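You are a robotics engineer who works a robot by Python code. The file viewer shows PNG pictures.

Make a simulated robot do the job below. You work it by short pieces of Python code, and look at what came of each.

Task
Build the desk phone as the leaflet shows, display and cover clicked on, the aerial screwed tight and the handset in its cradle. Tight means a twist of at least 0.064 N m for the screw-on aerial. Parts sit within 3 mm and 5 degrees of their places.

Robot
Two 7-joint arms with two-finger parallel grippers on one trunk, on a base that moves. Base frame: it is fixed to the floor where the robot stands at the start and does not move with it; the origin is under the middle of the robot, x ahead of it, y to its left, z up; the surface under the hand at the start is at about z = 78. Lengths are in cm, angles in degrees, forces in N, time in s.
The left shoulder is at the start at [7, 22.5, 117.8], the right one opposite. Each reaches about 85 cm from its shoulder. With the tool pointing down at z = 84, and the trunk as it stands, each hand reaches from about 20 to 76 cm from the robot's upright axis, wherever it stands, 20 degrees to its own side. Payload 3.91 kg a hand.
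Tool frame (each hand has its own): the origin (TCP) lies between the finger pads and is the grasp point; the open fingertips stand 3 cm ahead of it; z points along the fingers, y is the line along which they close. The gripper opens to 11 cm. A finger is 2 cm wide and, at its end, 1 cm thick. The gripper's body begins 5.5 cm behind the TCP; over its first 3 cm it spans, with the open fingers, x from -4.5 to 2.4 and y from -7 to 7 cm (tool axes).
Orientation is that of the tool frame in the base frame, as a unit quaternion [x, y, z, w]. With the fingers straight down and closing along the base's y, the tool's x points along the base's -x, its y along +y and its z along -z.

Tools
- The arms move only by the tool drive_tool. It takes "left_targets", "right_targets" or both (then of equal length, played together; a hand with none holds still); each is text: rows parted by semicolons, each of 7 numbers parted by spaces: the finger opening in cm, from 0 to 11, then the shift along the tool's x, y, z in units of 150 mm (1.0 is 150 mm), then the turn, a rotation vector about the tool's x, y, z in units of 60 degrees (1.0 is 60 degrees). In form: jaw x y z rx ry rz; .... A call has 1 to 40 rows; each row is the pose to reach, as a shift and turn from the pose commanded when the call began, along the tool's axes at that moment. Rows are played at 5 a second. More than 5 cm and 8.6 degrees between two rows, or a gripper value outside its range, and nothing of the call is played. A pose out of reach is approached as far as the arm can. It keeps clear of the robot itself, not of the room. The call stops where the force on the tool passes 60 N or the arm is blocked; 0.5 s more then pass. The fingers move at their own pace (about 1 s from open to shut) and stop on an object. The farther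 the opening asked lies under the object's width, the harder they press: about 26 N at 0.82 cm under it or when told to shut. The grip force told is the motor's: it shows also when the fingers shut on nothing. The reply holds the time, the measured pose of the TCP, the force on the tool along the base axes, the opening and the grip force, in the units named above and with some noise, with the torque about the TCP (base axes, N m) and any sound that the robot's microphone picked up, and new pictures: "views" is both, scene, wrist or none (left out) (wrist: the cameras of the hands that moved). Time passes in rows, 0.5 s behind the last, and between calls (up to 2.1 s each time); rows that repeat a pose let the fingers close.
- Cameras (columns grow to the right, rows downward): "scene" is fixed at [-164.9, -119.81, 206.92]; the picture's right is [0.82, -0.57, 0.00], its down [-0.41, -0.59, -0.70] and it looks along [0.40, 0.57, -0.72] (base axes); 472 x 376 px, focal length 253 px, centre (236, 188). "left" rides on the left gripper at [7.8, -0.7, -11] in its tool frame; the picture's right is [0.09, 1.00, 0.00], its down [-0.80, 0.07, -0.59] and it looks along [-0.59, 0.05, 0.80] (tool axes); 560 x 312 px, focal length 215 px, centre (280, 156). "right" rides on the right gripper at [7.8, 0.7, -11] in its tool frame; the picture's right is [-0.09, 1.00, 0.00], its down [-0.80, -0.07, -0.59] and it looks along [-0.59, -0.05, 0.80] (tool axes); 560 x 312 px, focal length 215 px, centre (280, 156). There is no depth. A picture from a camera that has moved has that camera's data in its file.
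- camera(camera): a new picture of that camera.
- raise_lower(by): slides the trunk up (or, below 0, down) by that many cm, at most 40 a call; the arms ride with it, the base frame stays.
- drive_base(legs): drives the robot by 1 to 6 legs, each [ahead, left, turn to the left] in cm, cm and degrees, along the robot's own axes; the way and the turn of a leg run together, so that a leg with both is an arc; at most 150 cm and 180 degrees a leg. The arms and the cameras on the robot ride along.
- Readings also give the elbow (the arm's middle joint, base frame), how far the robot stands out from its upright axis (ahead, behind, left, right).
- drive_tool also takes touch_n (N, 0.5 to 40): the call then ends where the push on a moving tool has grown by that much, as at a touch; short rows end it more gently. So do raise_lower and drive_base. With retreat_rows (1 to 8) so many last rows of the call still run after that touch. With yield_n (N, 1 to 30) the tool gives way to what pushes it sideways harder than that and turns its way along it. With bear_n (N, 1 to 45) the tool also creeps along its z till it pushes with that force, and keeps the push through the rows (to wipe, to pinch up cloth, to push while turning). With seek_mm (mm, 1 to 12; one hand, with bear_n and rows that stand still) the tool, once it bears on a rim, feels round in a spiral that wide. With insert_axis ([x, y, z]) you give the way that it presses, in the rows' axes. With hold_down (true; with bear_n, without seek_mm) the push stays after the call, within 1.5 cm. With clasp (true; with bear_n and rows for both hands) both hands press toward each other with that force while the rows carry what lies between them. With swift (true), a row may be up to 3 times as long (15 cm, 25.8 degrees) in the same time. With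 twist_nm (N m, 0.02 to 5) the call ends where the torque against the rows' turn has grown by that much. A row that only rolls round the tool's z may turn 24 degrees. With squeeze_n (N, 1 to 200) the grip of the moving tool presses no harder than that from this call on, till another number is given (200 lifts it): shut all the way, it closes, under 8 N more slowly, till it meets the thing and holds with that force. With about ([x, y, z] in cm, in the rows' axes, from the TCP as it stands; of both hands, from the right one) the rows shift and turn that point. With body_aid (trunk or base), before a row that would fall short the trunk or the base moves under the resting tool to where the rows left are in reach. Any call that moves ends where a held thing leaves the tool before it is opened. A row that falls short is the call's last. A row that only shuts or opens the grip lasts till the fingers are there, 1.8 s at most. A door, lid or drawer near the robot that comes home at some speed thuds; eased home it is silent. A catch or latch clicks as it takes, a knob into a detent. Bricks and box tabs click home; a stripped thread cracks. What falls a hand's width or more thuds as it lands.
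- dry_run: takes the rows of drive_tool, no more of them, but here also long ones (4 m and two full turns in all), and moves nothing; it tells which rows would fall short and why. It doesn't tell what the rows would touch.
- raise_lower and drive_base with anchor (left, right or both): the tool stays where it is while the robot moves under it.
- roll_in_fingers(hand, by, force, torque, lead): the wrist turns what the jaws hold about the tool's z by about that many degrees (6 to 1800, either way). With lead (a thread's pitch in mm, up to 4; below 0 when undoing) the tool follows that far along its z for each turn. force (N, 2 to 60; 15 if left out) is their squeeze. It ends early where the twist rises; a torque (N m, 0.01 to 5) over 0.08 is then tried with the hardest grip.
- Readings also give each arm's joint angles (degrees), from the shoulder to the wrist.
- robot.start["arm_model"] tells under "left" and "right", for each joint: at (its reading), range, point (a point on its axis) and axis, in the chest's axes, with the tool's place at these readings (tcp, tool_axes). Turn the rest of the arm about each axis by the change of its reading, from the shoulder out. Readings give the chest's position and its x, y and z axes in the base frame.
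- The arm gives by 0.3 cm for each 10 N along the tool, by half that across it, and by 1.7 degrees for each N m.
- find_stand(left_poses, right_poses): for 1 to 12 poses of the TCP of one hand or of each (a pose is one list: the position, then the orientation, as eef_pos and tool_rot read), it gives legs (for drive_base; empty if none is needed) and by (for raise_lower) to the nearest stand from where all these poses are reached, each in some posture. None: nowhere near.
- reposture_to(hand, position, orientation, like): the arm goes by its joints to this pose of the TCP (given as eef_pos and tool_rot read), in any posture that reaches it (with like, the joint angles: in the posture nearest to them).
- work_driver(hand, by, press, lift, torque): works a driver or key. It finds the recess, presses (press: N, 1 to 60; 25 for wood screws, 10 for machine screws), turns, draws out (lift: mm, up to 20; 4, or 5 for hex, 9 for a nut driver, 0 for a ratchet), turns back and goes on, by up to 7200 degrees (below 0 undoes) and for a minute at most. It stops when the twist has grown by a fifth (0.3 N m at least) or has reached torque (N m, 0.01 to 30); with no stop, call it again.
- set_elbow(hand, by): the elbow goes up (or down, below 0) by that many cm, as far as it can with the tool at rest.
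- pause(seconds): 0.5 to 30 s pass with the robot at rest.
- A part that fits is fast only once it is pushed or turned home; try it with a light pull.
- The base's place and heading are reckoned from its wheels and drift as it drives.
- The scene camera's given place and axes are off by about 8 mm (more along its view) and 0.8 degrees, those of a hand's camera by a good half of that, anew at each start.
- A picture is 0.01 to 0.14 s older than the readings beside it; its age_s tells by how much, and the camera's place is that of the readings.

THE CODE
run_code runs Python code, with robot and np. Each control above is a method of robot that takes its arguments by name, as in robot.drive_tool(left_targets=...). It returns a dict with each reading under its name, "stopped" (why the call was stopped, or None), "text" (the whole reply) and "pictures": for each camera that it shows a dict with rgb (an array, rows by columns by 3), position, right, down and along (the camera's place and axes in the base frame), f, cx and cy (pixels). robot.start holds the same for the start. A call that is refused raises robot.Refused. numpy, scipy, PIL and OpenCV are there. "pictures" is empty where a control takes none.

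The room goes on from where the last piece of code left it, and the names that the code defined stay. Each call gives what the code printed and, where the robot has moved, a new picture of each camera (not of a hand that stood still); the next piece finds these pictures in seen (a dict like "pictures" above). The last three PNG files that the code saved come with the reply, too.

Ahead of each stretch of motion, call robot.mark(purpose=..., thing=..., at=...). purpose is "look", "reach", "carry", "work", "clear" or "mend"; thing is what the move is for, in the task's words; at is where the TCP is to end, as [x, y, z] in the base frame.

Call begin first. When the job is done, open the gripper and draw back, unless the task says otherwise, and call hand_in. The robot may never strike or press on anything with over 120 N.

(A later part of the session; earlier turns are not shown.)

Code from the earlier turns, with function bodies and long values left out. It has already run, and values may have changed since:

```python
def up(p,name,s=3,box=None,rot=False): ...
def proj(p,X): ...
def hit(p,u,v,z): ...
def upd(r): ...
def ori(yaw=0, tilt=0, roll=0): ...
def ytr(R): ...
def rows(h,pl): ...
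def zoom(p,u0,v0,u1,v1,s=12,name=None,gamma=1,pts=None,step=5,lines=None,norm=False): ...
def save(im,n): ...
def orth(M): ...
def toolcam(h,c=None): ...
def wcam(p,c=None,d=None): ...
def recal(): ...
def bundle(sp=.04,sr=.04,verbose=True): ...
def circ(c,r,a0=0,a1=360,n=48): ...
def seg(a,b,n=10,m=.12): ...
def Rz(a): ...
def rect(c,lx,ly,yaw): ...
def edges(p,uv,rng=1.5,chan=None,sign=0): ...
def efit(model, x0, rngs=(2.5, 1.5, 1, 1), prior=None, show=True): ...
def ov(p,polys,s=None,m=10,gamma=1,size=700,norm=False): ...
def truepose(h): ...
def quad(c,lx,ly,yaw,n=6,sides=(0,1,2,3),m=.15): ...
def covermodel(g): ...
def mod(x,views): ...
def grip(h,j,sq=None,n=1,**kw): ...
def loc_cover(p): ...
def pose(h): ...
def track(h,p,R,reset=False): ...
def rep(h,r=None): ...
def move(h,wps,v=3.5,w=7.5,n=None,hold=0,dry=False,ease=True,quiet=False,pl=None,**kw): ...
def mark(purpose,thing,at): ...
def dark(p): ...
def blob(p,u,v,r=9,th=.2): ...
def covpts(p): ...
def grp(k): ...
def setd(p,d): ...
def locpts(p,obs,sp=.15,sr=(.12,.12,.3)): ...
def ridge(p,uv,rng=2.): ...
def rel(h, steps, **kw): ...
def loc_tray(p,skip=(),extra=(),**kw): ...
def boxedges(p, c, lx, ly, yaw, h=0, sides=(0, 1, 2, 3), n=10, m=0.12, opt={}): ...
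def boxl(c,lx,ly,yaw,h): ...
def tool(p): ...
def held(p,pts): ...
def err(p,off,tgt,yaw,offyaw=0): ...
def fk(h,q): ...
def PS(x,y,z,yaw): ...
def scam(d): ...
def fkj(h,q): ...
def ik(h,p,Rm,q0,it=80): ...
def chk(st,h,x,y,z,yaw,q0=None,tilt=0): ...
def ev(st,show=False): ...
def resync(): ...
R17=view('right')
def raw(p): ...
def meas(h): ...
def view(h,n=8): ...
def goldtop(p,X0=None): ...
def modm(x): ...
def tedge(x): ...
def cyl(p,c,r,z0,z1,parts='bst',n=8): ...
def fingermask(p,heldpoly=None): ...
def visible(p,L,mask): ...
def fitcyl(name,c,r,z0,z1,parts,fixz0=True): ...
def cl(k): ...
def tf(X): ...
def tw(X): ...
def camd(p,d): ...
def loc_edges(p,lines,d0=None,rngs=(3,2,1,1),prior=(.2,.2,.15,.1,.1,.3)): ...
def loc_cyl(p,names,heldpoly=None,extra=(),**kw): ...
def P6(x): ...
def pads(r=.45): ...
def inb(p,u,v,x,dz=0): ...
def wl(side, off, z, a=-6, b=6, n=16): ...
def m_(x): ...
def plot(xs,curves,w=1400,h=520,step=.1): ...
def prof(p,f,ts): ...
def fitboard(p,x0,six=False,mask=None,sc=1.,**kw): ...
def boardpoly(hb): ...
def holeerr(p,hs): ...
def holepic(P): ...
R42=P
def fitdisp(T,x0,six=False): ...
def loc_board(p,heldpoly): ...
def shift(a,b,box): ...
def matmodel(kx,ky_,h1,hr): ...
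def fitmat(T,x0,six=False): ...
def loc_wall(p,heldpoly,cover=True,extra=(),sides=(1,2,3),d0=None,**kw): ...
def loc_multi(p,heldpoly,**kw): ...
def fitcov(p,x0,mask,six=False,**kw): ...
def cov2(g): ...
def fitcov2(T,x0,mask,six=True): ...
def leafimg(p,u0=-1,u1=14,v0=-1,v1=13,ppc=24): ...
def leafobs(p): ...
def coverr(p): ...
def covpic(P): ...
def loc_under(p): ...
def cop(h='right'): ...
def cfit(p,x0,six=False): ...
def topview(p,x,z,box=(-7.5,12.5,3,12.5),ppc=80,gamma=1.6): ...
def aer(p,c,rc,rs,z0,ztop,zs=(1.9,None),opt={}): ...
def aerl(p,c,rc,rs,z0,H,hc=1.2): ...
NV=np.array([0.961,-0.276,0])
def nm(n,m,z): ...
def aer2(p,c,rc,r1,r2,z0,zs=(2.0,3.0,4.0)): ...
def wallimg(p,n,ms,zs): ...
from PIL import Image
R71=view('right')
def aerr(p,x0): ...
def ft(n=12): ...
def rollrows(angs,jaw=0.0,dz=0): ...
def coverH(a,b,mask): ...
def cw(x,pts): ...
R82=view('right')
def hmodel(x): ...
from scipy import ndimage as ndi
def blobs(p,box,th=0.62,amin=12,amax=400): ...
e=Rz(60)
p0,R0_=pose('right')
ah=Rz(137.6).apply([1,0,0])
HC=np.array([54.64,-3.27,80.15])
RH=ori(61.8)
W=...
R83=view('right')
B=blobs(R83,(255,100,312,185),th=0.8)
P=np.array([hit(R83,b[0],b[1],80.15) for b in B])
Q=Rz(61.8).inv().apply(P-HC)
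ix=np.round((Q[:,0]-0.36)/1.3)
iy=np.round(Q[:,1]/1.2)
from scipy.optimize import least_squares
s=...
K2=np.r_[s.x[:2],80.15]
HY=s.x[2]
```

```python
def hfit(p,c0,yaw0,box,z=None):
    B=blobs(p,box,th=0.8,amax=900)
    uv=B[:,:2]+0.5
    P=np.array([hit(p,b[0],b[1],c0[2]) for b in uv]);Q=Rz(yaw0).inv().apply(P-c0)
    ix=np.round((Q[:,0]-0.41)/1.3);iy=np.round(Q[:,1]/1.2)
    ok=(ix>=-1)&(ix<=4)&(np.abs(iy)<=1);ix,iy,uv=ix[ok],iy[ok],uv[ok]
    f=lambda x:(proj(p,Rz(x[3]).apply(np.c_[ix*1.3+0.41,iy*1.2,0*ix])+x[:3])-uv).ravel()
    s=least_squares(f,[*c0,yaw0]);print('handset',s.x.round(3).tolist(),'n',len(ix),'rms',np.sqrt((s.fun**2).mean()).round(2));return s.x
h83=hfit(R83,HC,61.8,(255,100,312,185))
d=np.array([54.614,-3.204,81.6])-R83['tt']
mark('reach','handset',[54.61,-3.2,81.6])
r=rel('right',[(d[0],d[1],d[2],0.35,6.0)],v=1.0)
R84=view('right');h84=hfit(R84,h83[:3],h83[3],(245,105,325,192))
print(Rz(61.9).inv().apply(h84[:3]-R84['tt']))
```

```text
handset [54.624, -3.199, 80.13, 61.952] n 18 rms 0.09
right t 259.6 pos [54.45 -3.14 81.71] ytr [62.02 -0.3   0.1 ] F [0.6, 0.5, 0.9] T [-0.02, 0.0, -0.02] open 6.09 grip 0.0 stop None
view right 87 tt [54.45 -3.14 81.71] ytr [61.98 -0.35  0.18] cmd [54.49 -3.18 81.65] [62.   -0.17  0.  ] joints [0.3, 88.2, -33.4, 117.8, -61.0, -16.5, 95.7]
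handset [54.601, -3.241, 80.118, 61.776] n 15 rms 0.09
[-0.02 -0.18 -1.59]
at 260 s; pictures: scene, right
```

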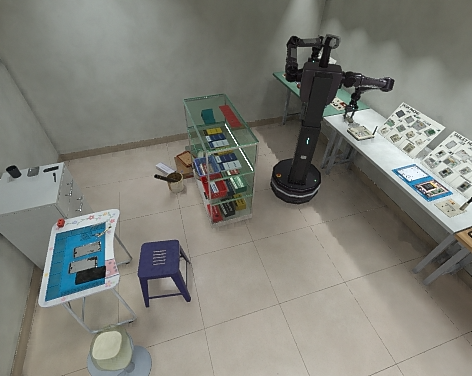

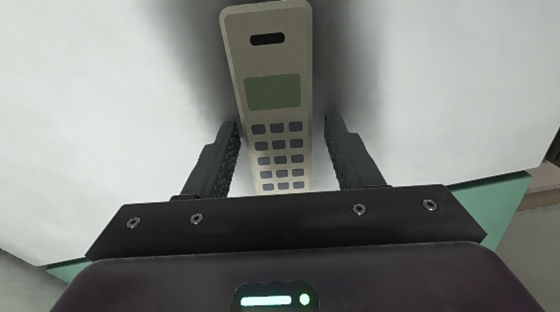

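```python
r=grip('right',0.0,18)
R85=view('right');h85=hfit(R85,h84[:3],h84[3],(245,105,325,192))
HO=R85['Rt'].inv().apply(h85[:3]-R85['tt']);HYO=h85[3]-ytr(R85['Rt'])[0];print(HO,HYO)
assert 4.2<r['right_opening']<4.9
HB=R85['tt'][2]-(h85[2]-2.18)
xc=np.array([38.68,-28.52,80.28,-16.6])
CC=cw(xc,[2.615,8.02,0]);print(CC,HB)
p0,R0_=pose('right')
W=[(p0+[0,0,2.5],R0_,0),(np.array([51.5,-9,87.0]),ori(90),0),(np.array([44.5,-19.5,86.8]),ori(155),0),(CC+[0,0,HB+1.7],ori(163.4),0)]
move('right',W,dry=True)
mark('carry','handset',list(CC+[0,0,HB]))
r=move('right',W)
R86=view('right'); up(R86,'a.png',2.5,rot=True)
```

```text
right t 260.5 pos [54.4  -3.23 81.74] ytr [62.08  0.02 -0.19] F [-0.2, -0.3, -1.5] T [0.03, 0.02, -0.02] open 4.55 grip 14.8 stop None
   >> left_mean force: [0.13, 0.08, 0.02] | right_mean force: [0.06, -0.23, 0.36]
view right 88 tt [54.4  -3.23 81.74] ytr [62.09 -0.   -0.22] cmd [54.49 -3.18 81.65] [62.   -0.17  0.  ] joints [-0.1, 88.7, -33.6, 118.3, -60.0, -16.7, 95.8]
handset [54.416, -3.206, 80.179, 62.386] n 15 rms 0.1
[-0.02  0.    1.56] 0.29167619302468495
[ 43.48 -21.58  80.28] 3.741817085551631
16 every row is in reach
right t 264.2 pos [ 43.57 -21.56  85.64] ytr [163.42   0.11  -0.13] F [0.3, -0.2, -0.9] T [0.02, 0.01, -0.03] open 4.55 grip 15.6 stop None
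view right 89 tt [ 43.57 -21.56  85.64] ytr [163.4    0.09  -0.16] cmd [ 43.5  -21.58  85.7 ] [163.41   0.03  -0.03] joints [-8.4, 128.0, -80.9, 135.6, 1.4, -8.0, -24.4]
at 264 s; pictures: scene, right, a.png
```

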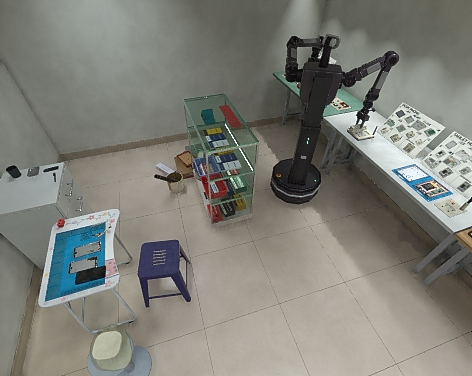

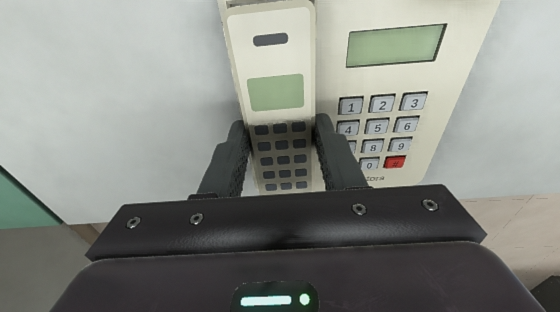

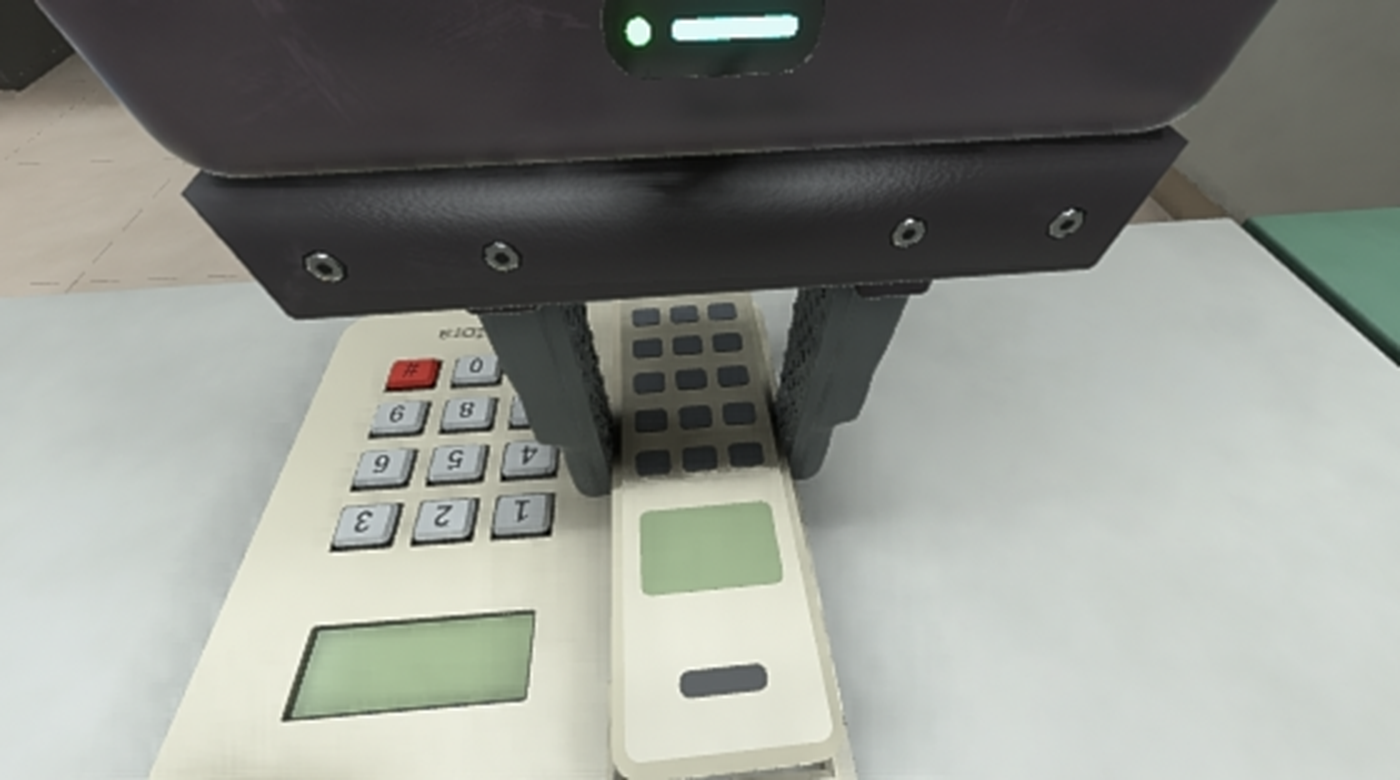

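```python
def herr(p,x0):
    x=cfit(p,x0)
    c=p['tt']+p['Rt'].apply(HO)
    h=hfit(p,c,ytr(p['Rt'])[0]+HYO,(245,105,325,192))
    t=cw(x,[2.615,8.02,0])
    print('pred',c.round(2),'corr',(t-h[:3]).round(3).tolist(),'in cover axes',Rz(x[3]).inv().apply(t-h[:3]).round(3).tolist(),'dyaw',round(x[3]+180-h[3],2))
    return x,h,t-h[:3],x[3]+180-h[3]
x86,h86,c86,dy86=herr(R86,xc)
print(shift(R85,R86,(252,120,308,190)),shift(R85,R86,(240,25,305,115)))
L=[rect(cw(x86,[2.615,8.02,0.7]),15.17,4.77,x86[3]),rect(h86[:3],14.36,4.0,h86[3])]
zoom(R86,205,0,335,60,8,'a.png',gamma=1.6,step=10)
save(ov(R86,L,size=1000,gamma=1.6),'b.png')
```

```text
fit [38.629, -28.318, 80.268, -17.374] rms 0.27 n 153
handset [43.536, -21.555, 84.083, 163.555] n 14 rms 0.11
pred [ 43.54 -21.55  84.08] corr [-0.016, 0.111, -3.815] in cover axes [-0.049, 0.101, -3.815] dyaw -0.93
[-0.29  1.34] [ 0.32 -0.05]
at 264 s; pictures: a.png, b.png
```

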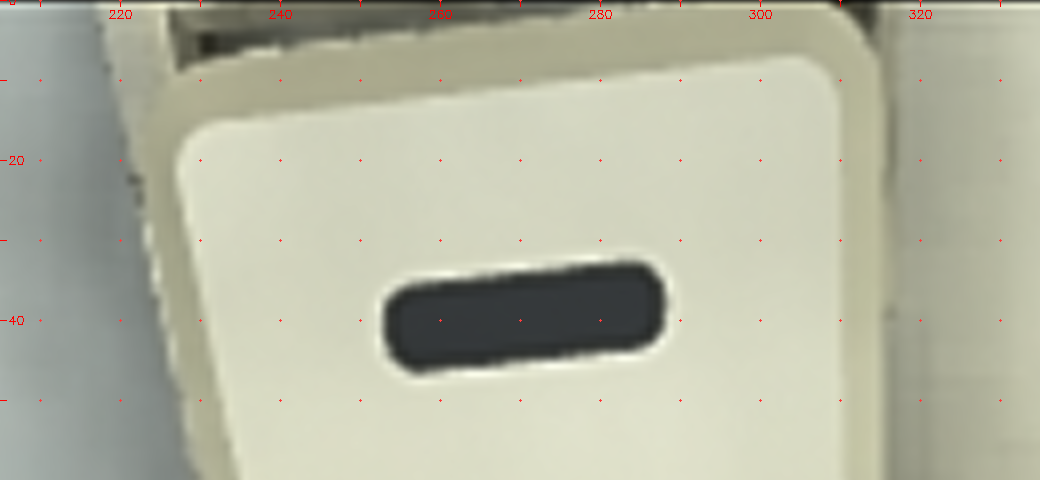

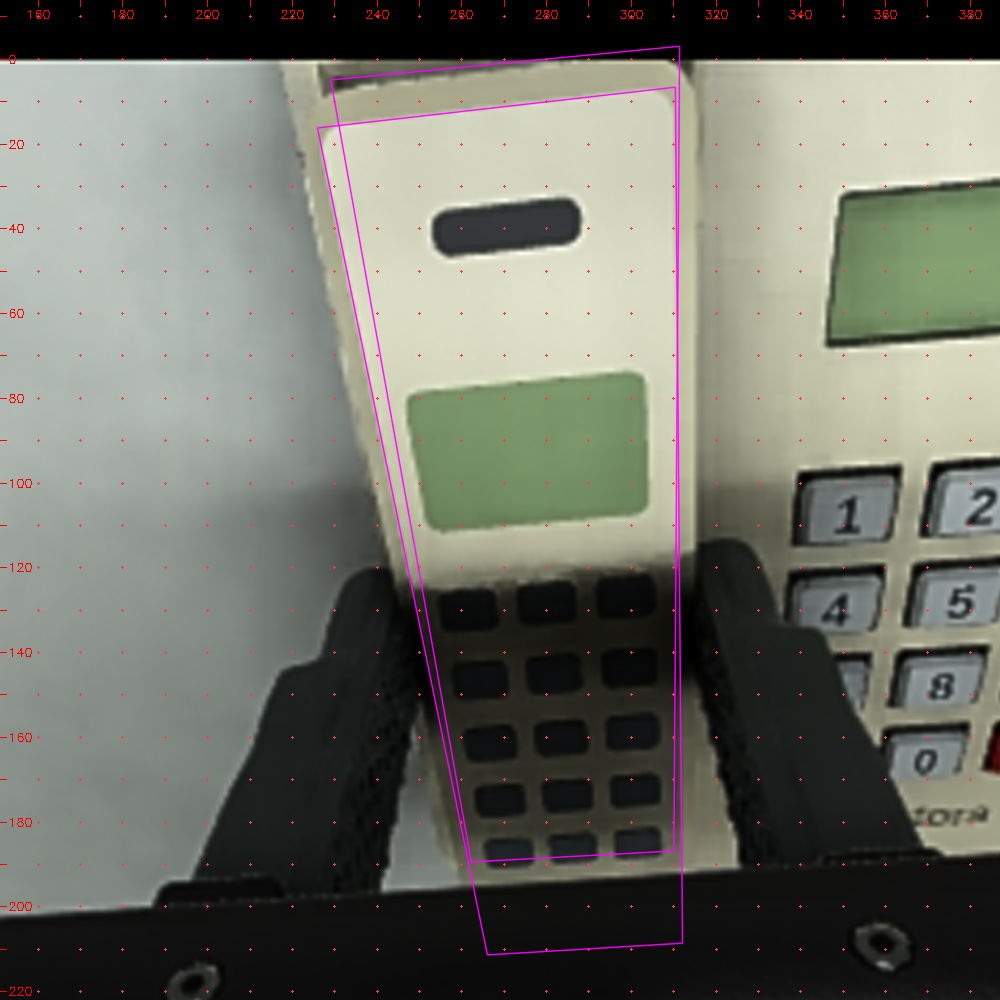

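```python
r=rel('right',[(c86[0],c86[1],-0.65,dy86)],n=2)
R87=view('right');x87,h87,c87,dy87=herr(R87,x86)
```

```text
right t 265.1 pos [ 43.49 -21.41  85.05] ytr [162.78   0.21  -0.04] F [0.0, 0.2, -1.9] T [0.01, 0.02, 0.01] open 4.55 grip 15.5 stop None
view right 90 tt [ 43.49 -21.41  85.05] ytr [162.81   0.19  -0.11] cmd [ 43.48 -21.46  85.05] [162.54   0.06  -0.03] joints [-8.5, 126.5, -80.4, 134.8, 0.9, -8.7, -23.6]
fit [38.555, -28.312, 80.318, -17.428] rms 0.27 n 153
handset [43.469, -21.402, 83.508, 163.084] n 14 rms 0.12
pred [ 43.46 -21.4   83.49] corr [-0.017, -0.041, -3.191] in cover axes [-0.004, -0.044, -3.191] dyaw -0.51
at 265 s; pictures: scene, right
```

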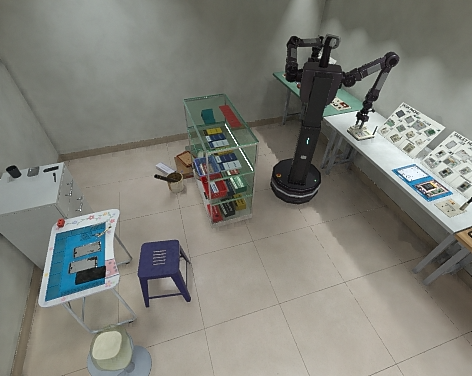

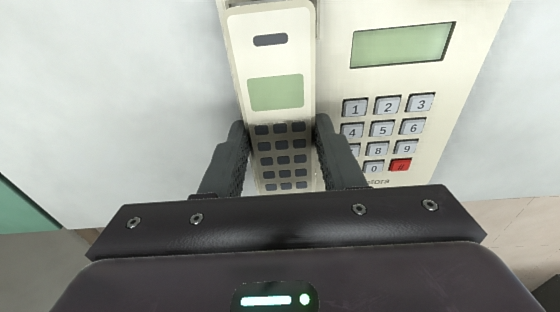

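```python
r=rel('right',[(-0.015,-0.03,-0.2,-0.4),(-0.015,-0.03,-1.3,-0.4)],v=0.13,touch_n=4.5,ease=False)
R88=view('right');x88,h88,c88,dy88=herr(R88,x87)
```

```text
right t 267.6 pos [ 43.52 -21.53  84.21] ytr [162.3    0.15  -0.11] F [-0.5, 0.6, -0.3] T [-0.02, -0.05, 0.0] open 4.55 grip 15.6 stop stopped in row 10 (right hand): the force on the tool changed by as much as was asked; the commanded pose now lies on the row's line, as far along as the tool got
   >> stopped in row 10 (right hand): the force on the tool changed by as much as was asked; the commanded pose now lies on the row's line, as far along as the tool got
view right 91 tt [ 43.52 -21.53  84.21] ytr [162.32   0.16  -0.01] cmd [ 43.52 -21.53  84.21] [162.22   0.11  -0.07] joints [-8.6, 124.3, -80.2, 133.6, 0.7, -9.7, -23.4]
fit [38.584, -28.351, 80.394, -17.332] rms 0.29 n 147
handset [43.505, -21.53, 82.665, 162.509] n 14 rms 0.08
pred [ 43.5  -21.52  82.64] corr [-0.036, 0.056, -2.271] in cover axes [-0.051, 0.043, -2.271] dyaw 0.16
at 268 s; pictures: scene, right
```

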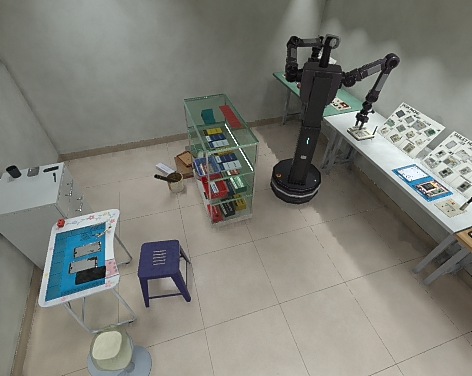

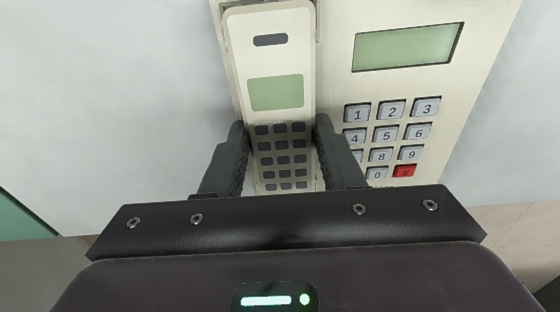

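```python
p0,R0_=pose('right')
END=p0+5*NV+[0,0,14]
mark('clear','handset',list(END))
r=grip('right',5.8)
r=move('right',[(p0+[0,0,4],R0_,5.8),(END,R0_,11)])
R89=view('right'); up(R89,'a.png',2.5)
```

```text
right t 268.4 pos [ 43.38 -21.46  84.17] ytr [162.29   0.25  -0.1 ] F [0.0, -0.5, 0.0] T [0.02, 0.02, -0.02] open 5.75 grip 0.1 stop None
   >> left_mean force: [-0.12, 0.07, 0.28] | right_mean force: [0.4, -0.08, -0.06]
right t 270.8 pos [ 48.17 -22.87  98.25] ytr [162.2   -0.07   0.15] F [0.3, -0.2, -0.8] T [0.03, 0.0, 0.03] open 10.95 grip 0.0 stop None
view right 92 tt [ 48.17 -22.87  98.25] ytr [162.24  -0.1    0.08] cmd [ 48.25 -22.89  98.23] [162.21   0.05   0.  ] joints [58.0, 146.9, -82.3, 137.2, -63.2, 9.9, -34.2]
at 271 s; pictures: scene, right, a.png
```

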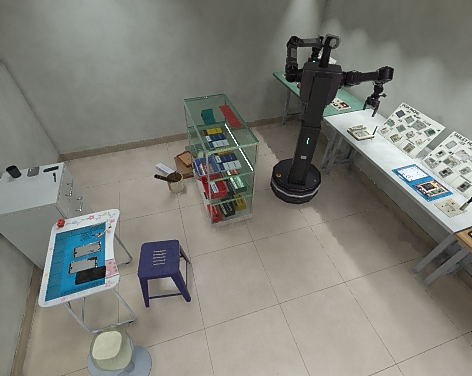

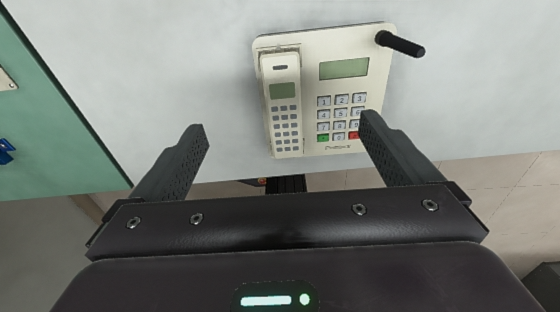

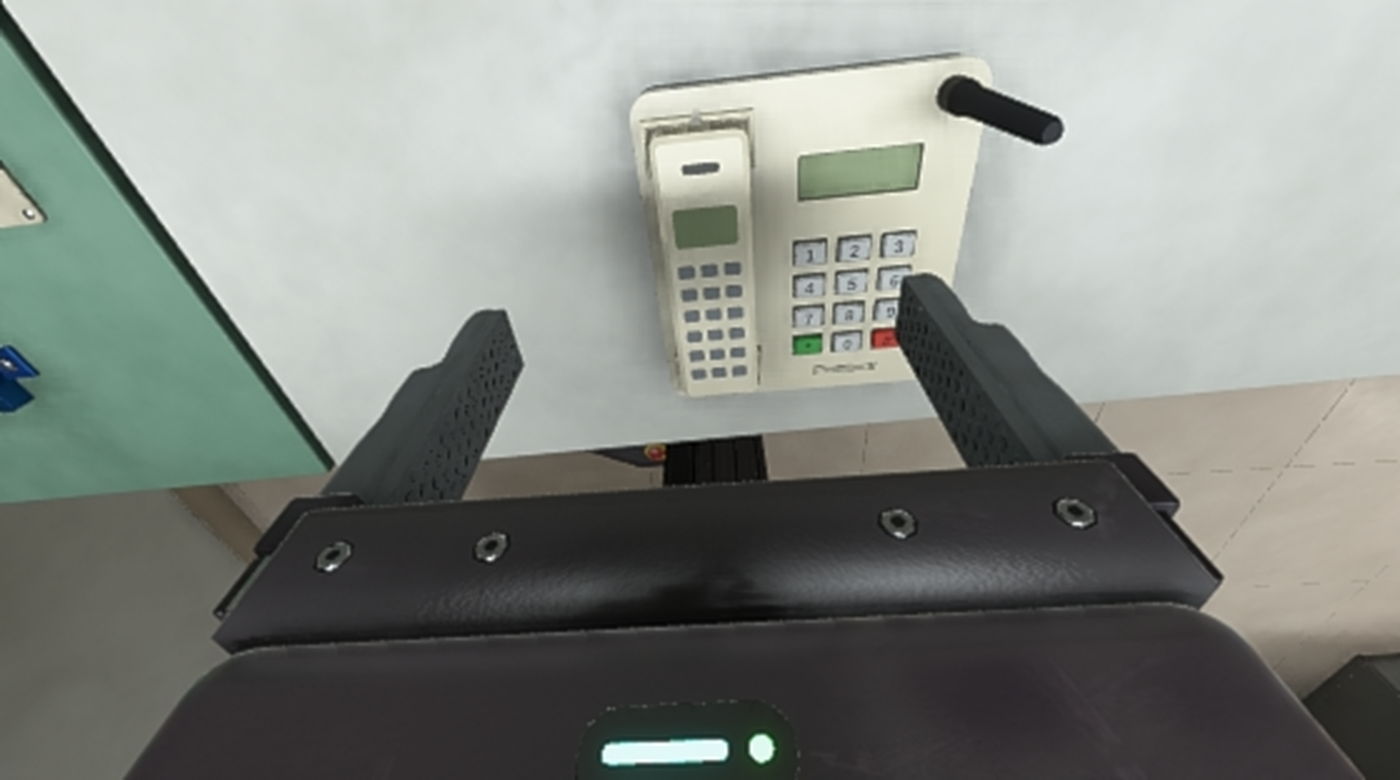

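```python
x89=cfit(R89,x88)
t=cw(x89,[2.615,8.02,2.2])
B=blobs(R89,(266,100,303,156),th=0.8,amin=8)
uv=B[:,:2]+0.5
P=np.array([hit(R89,b[0],b[1],t[2]) for b in uv]);Q=Rz(x89[3]+180).inv().apply(P-t)
ix=np.round((Q[:,0]-0.41)/1.3);iy=np.round(Q[:,1]/1.2)
print(len(B),'handset offset',np.mean(Q[:,0]-0.41-1.3*ix).round(3),np.mean(Q[:,1]-1.2*iy).round(3),'yaw',np.degrees(np.polyfit(Q[:,0],Q[:,1]-1.2*iy,1)[0]).round(2))
s0=cw(x89,[10.23,-4.11,0.1])
L=[rect(t,14.36,4.0,x89[3]),circ(s0,0.757),circ(s0+[0,0,1.2],0.757),circ(s0+[0,0,8.3],0.48)]
save(ov(R89,L,size=1000,gamma=1.3),'a.png')
zoom(R71,10,5,180,130,6,'b.png',step=50)
a=np.asarray(robot.start['pictures']['scene']['rgb']);b=np.asarray(seen['scene']['rgb'])
Image.fromarray(np.hstack([a[50:260,260:472],b[50:260,260:472]]).astype(np.uint8)).resize((1484,735),Image.LANCZOS).save('c.png')
```

```text
fit [38.574, -28.311, 80.323, -17.511] rms 0.29 n 179
18 handset offset 0.068 0.017 yaw 0.26
at 271 s; pictures: a.png, b.png, c.png
```

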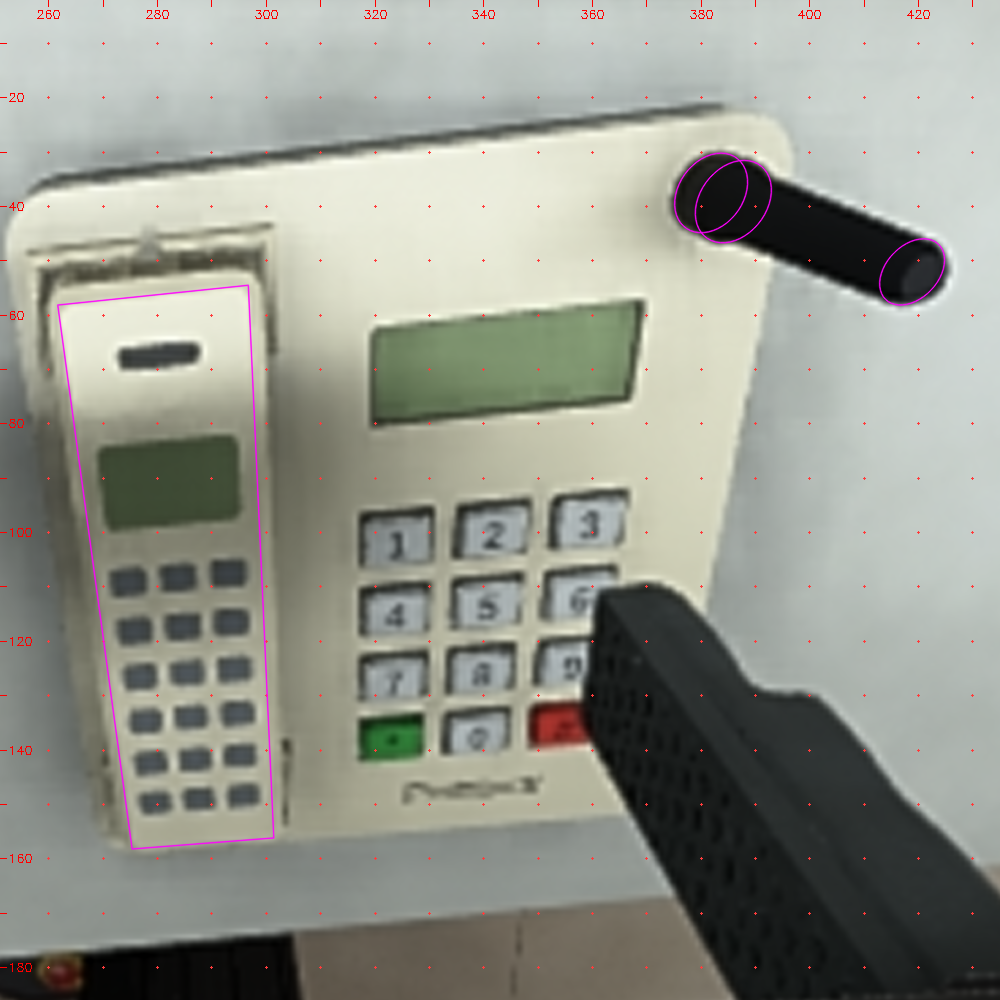

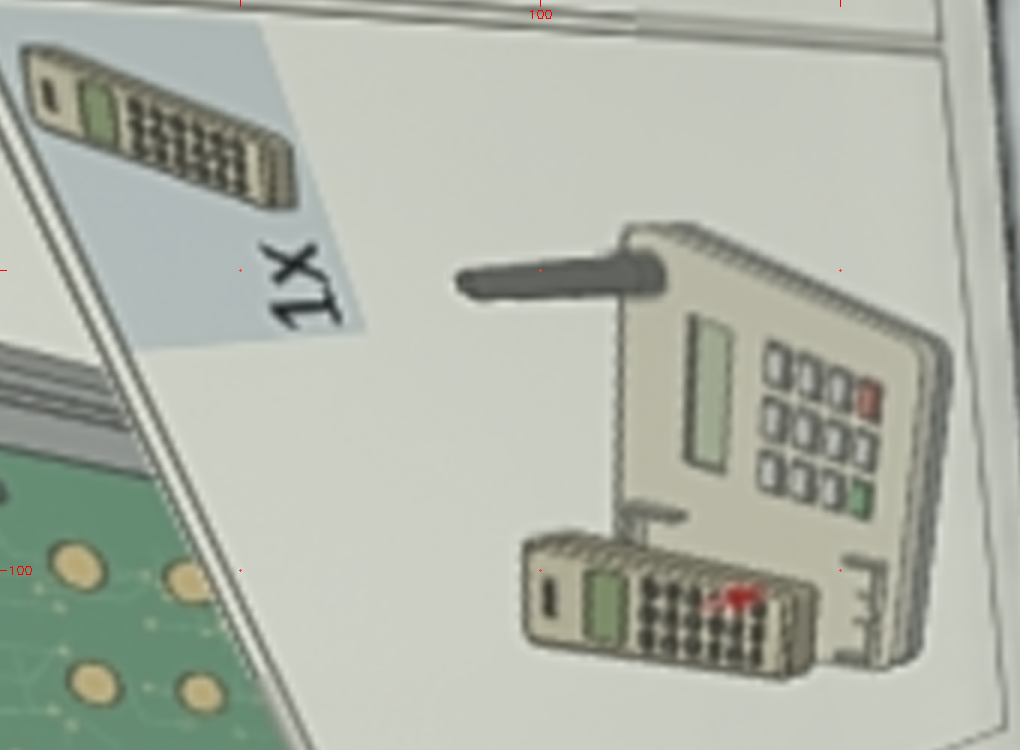

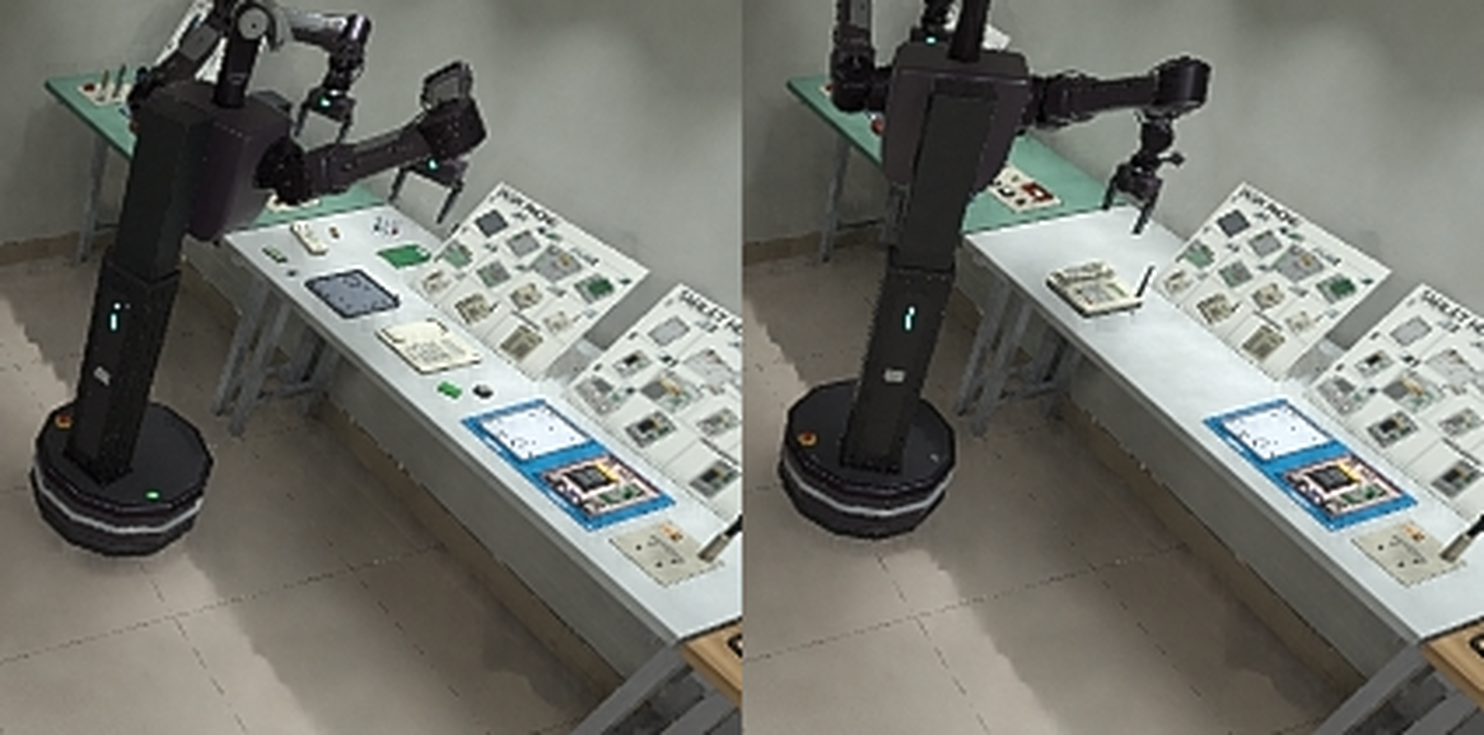

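Request:
hand_in()

```text
Handed in.
```

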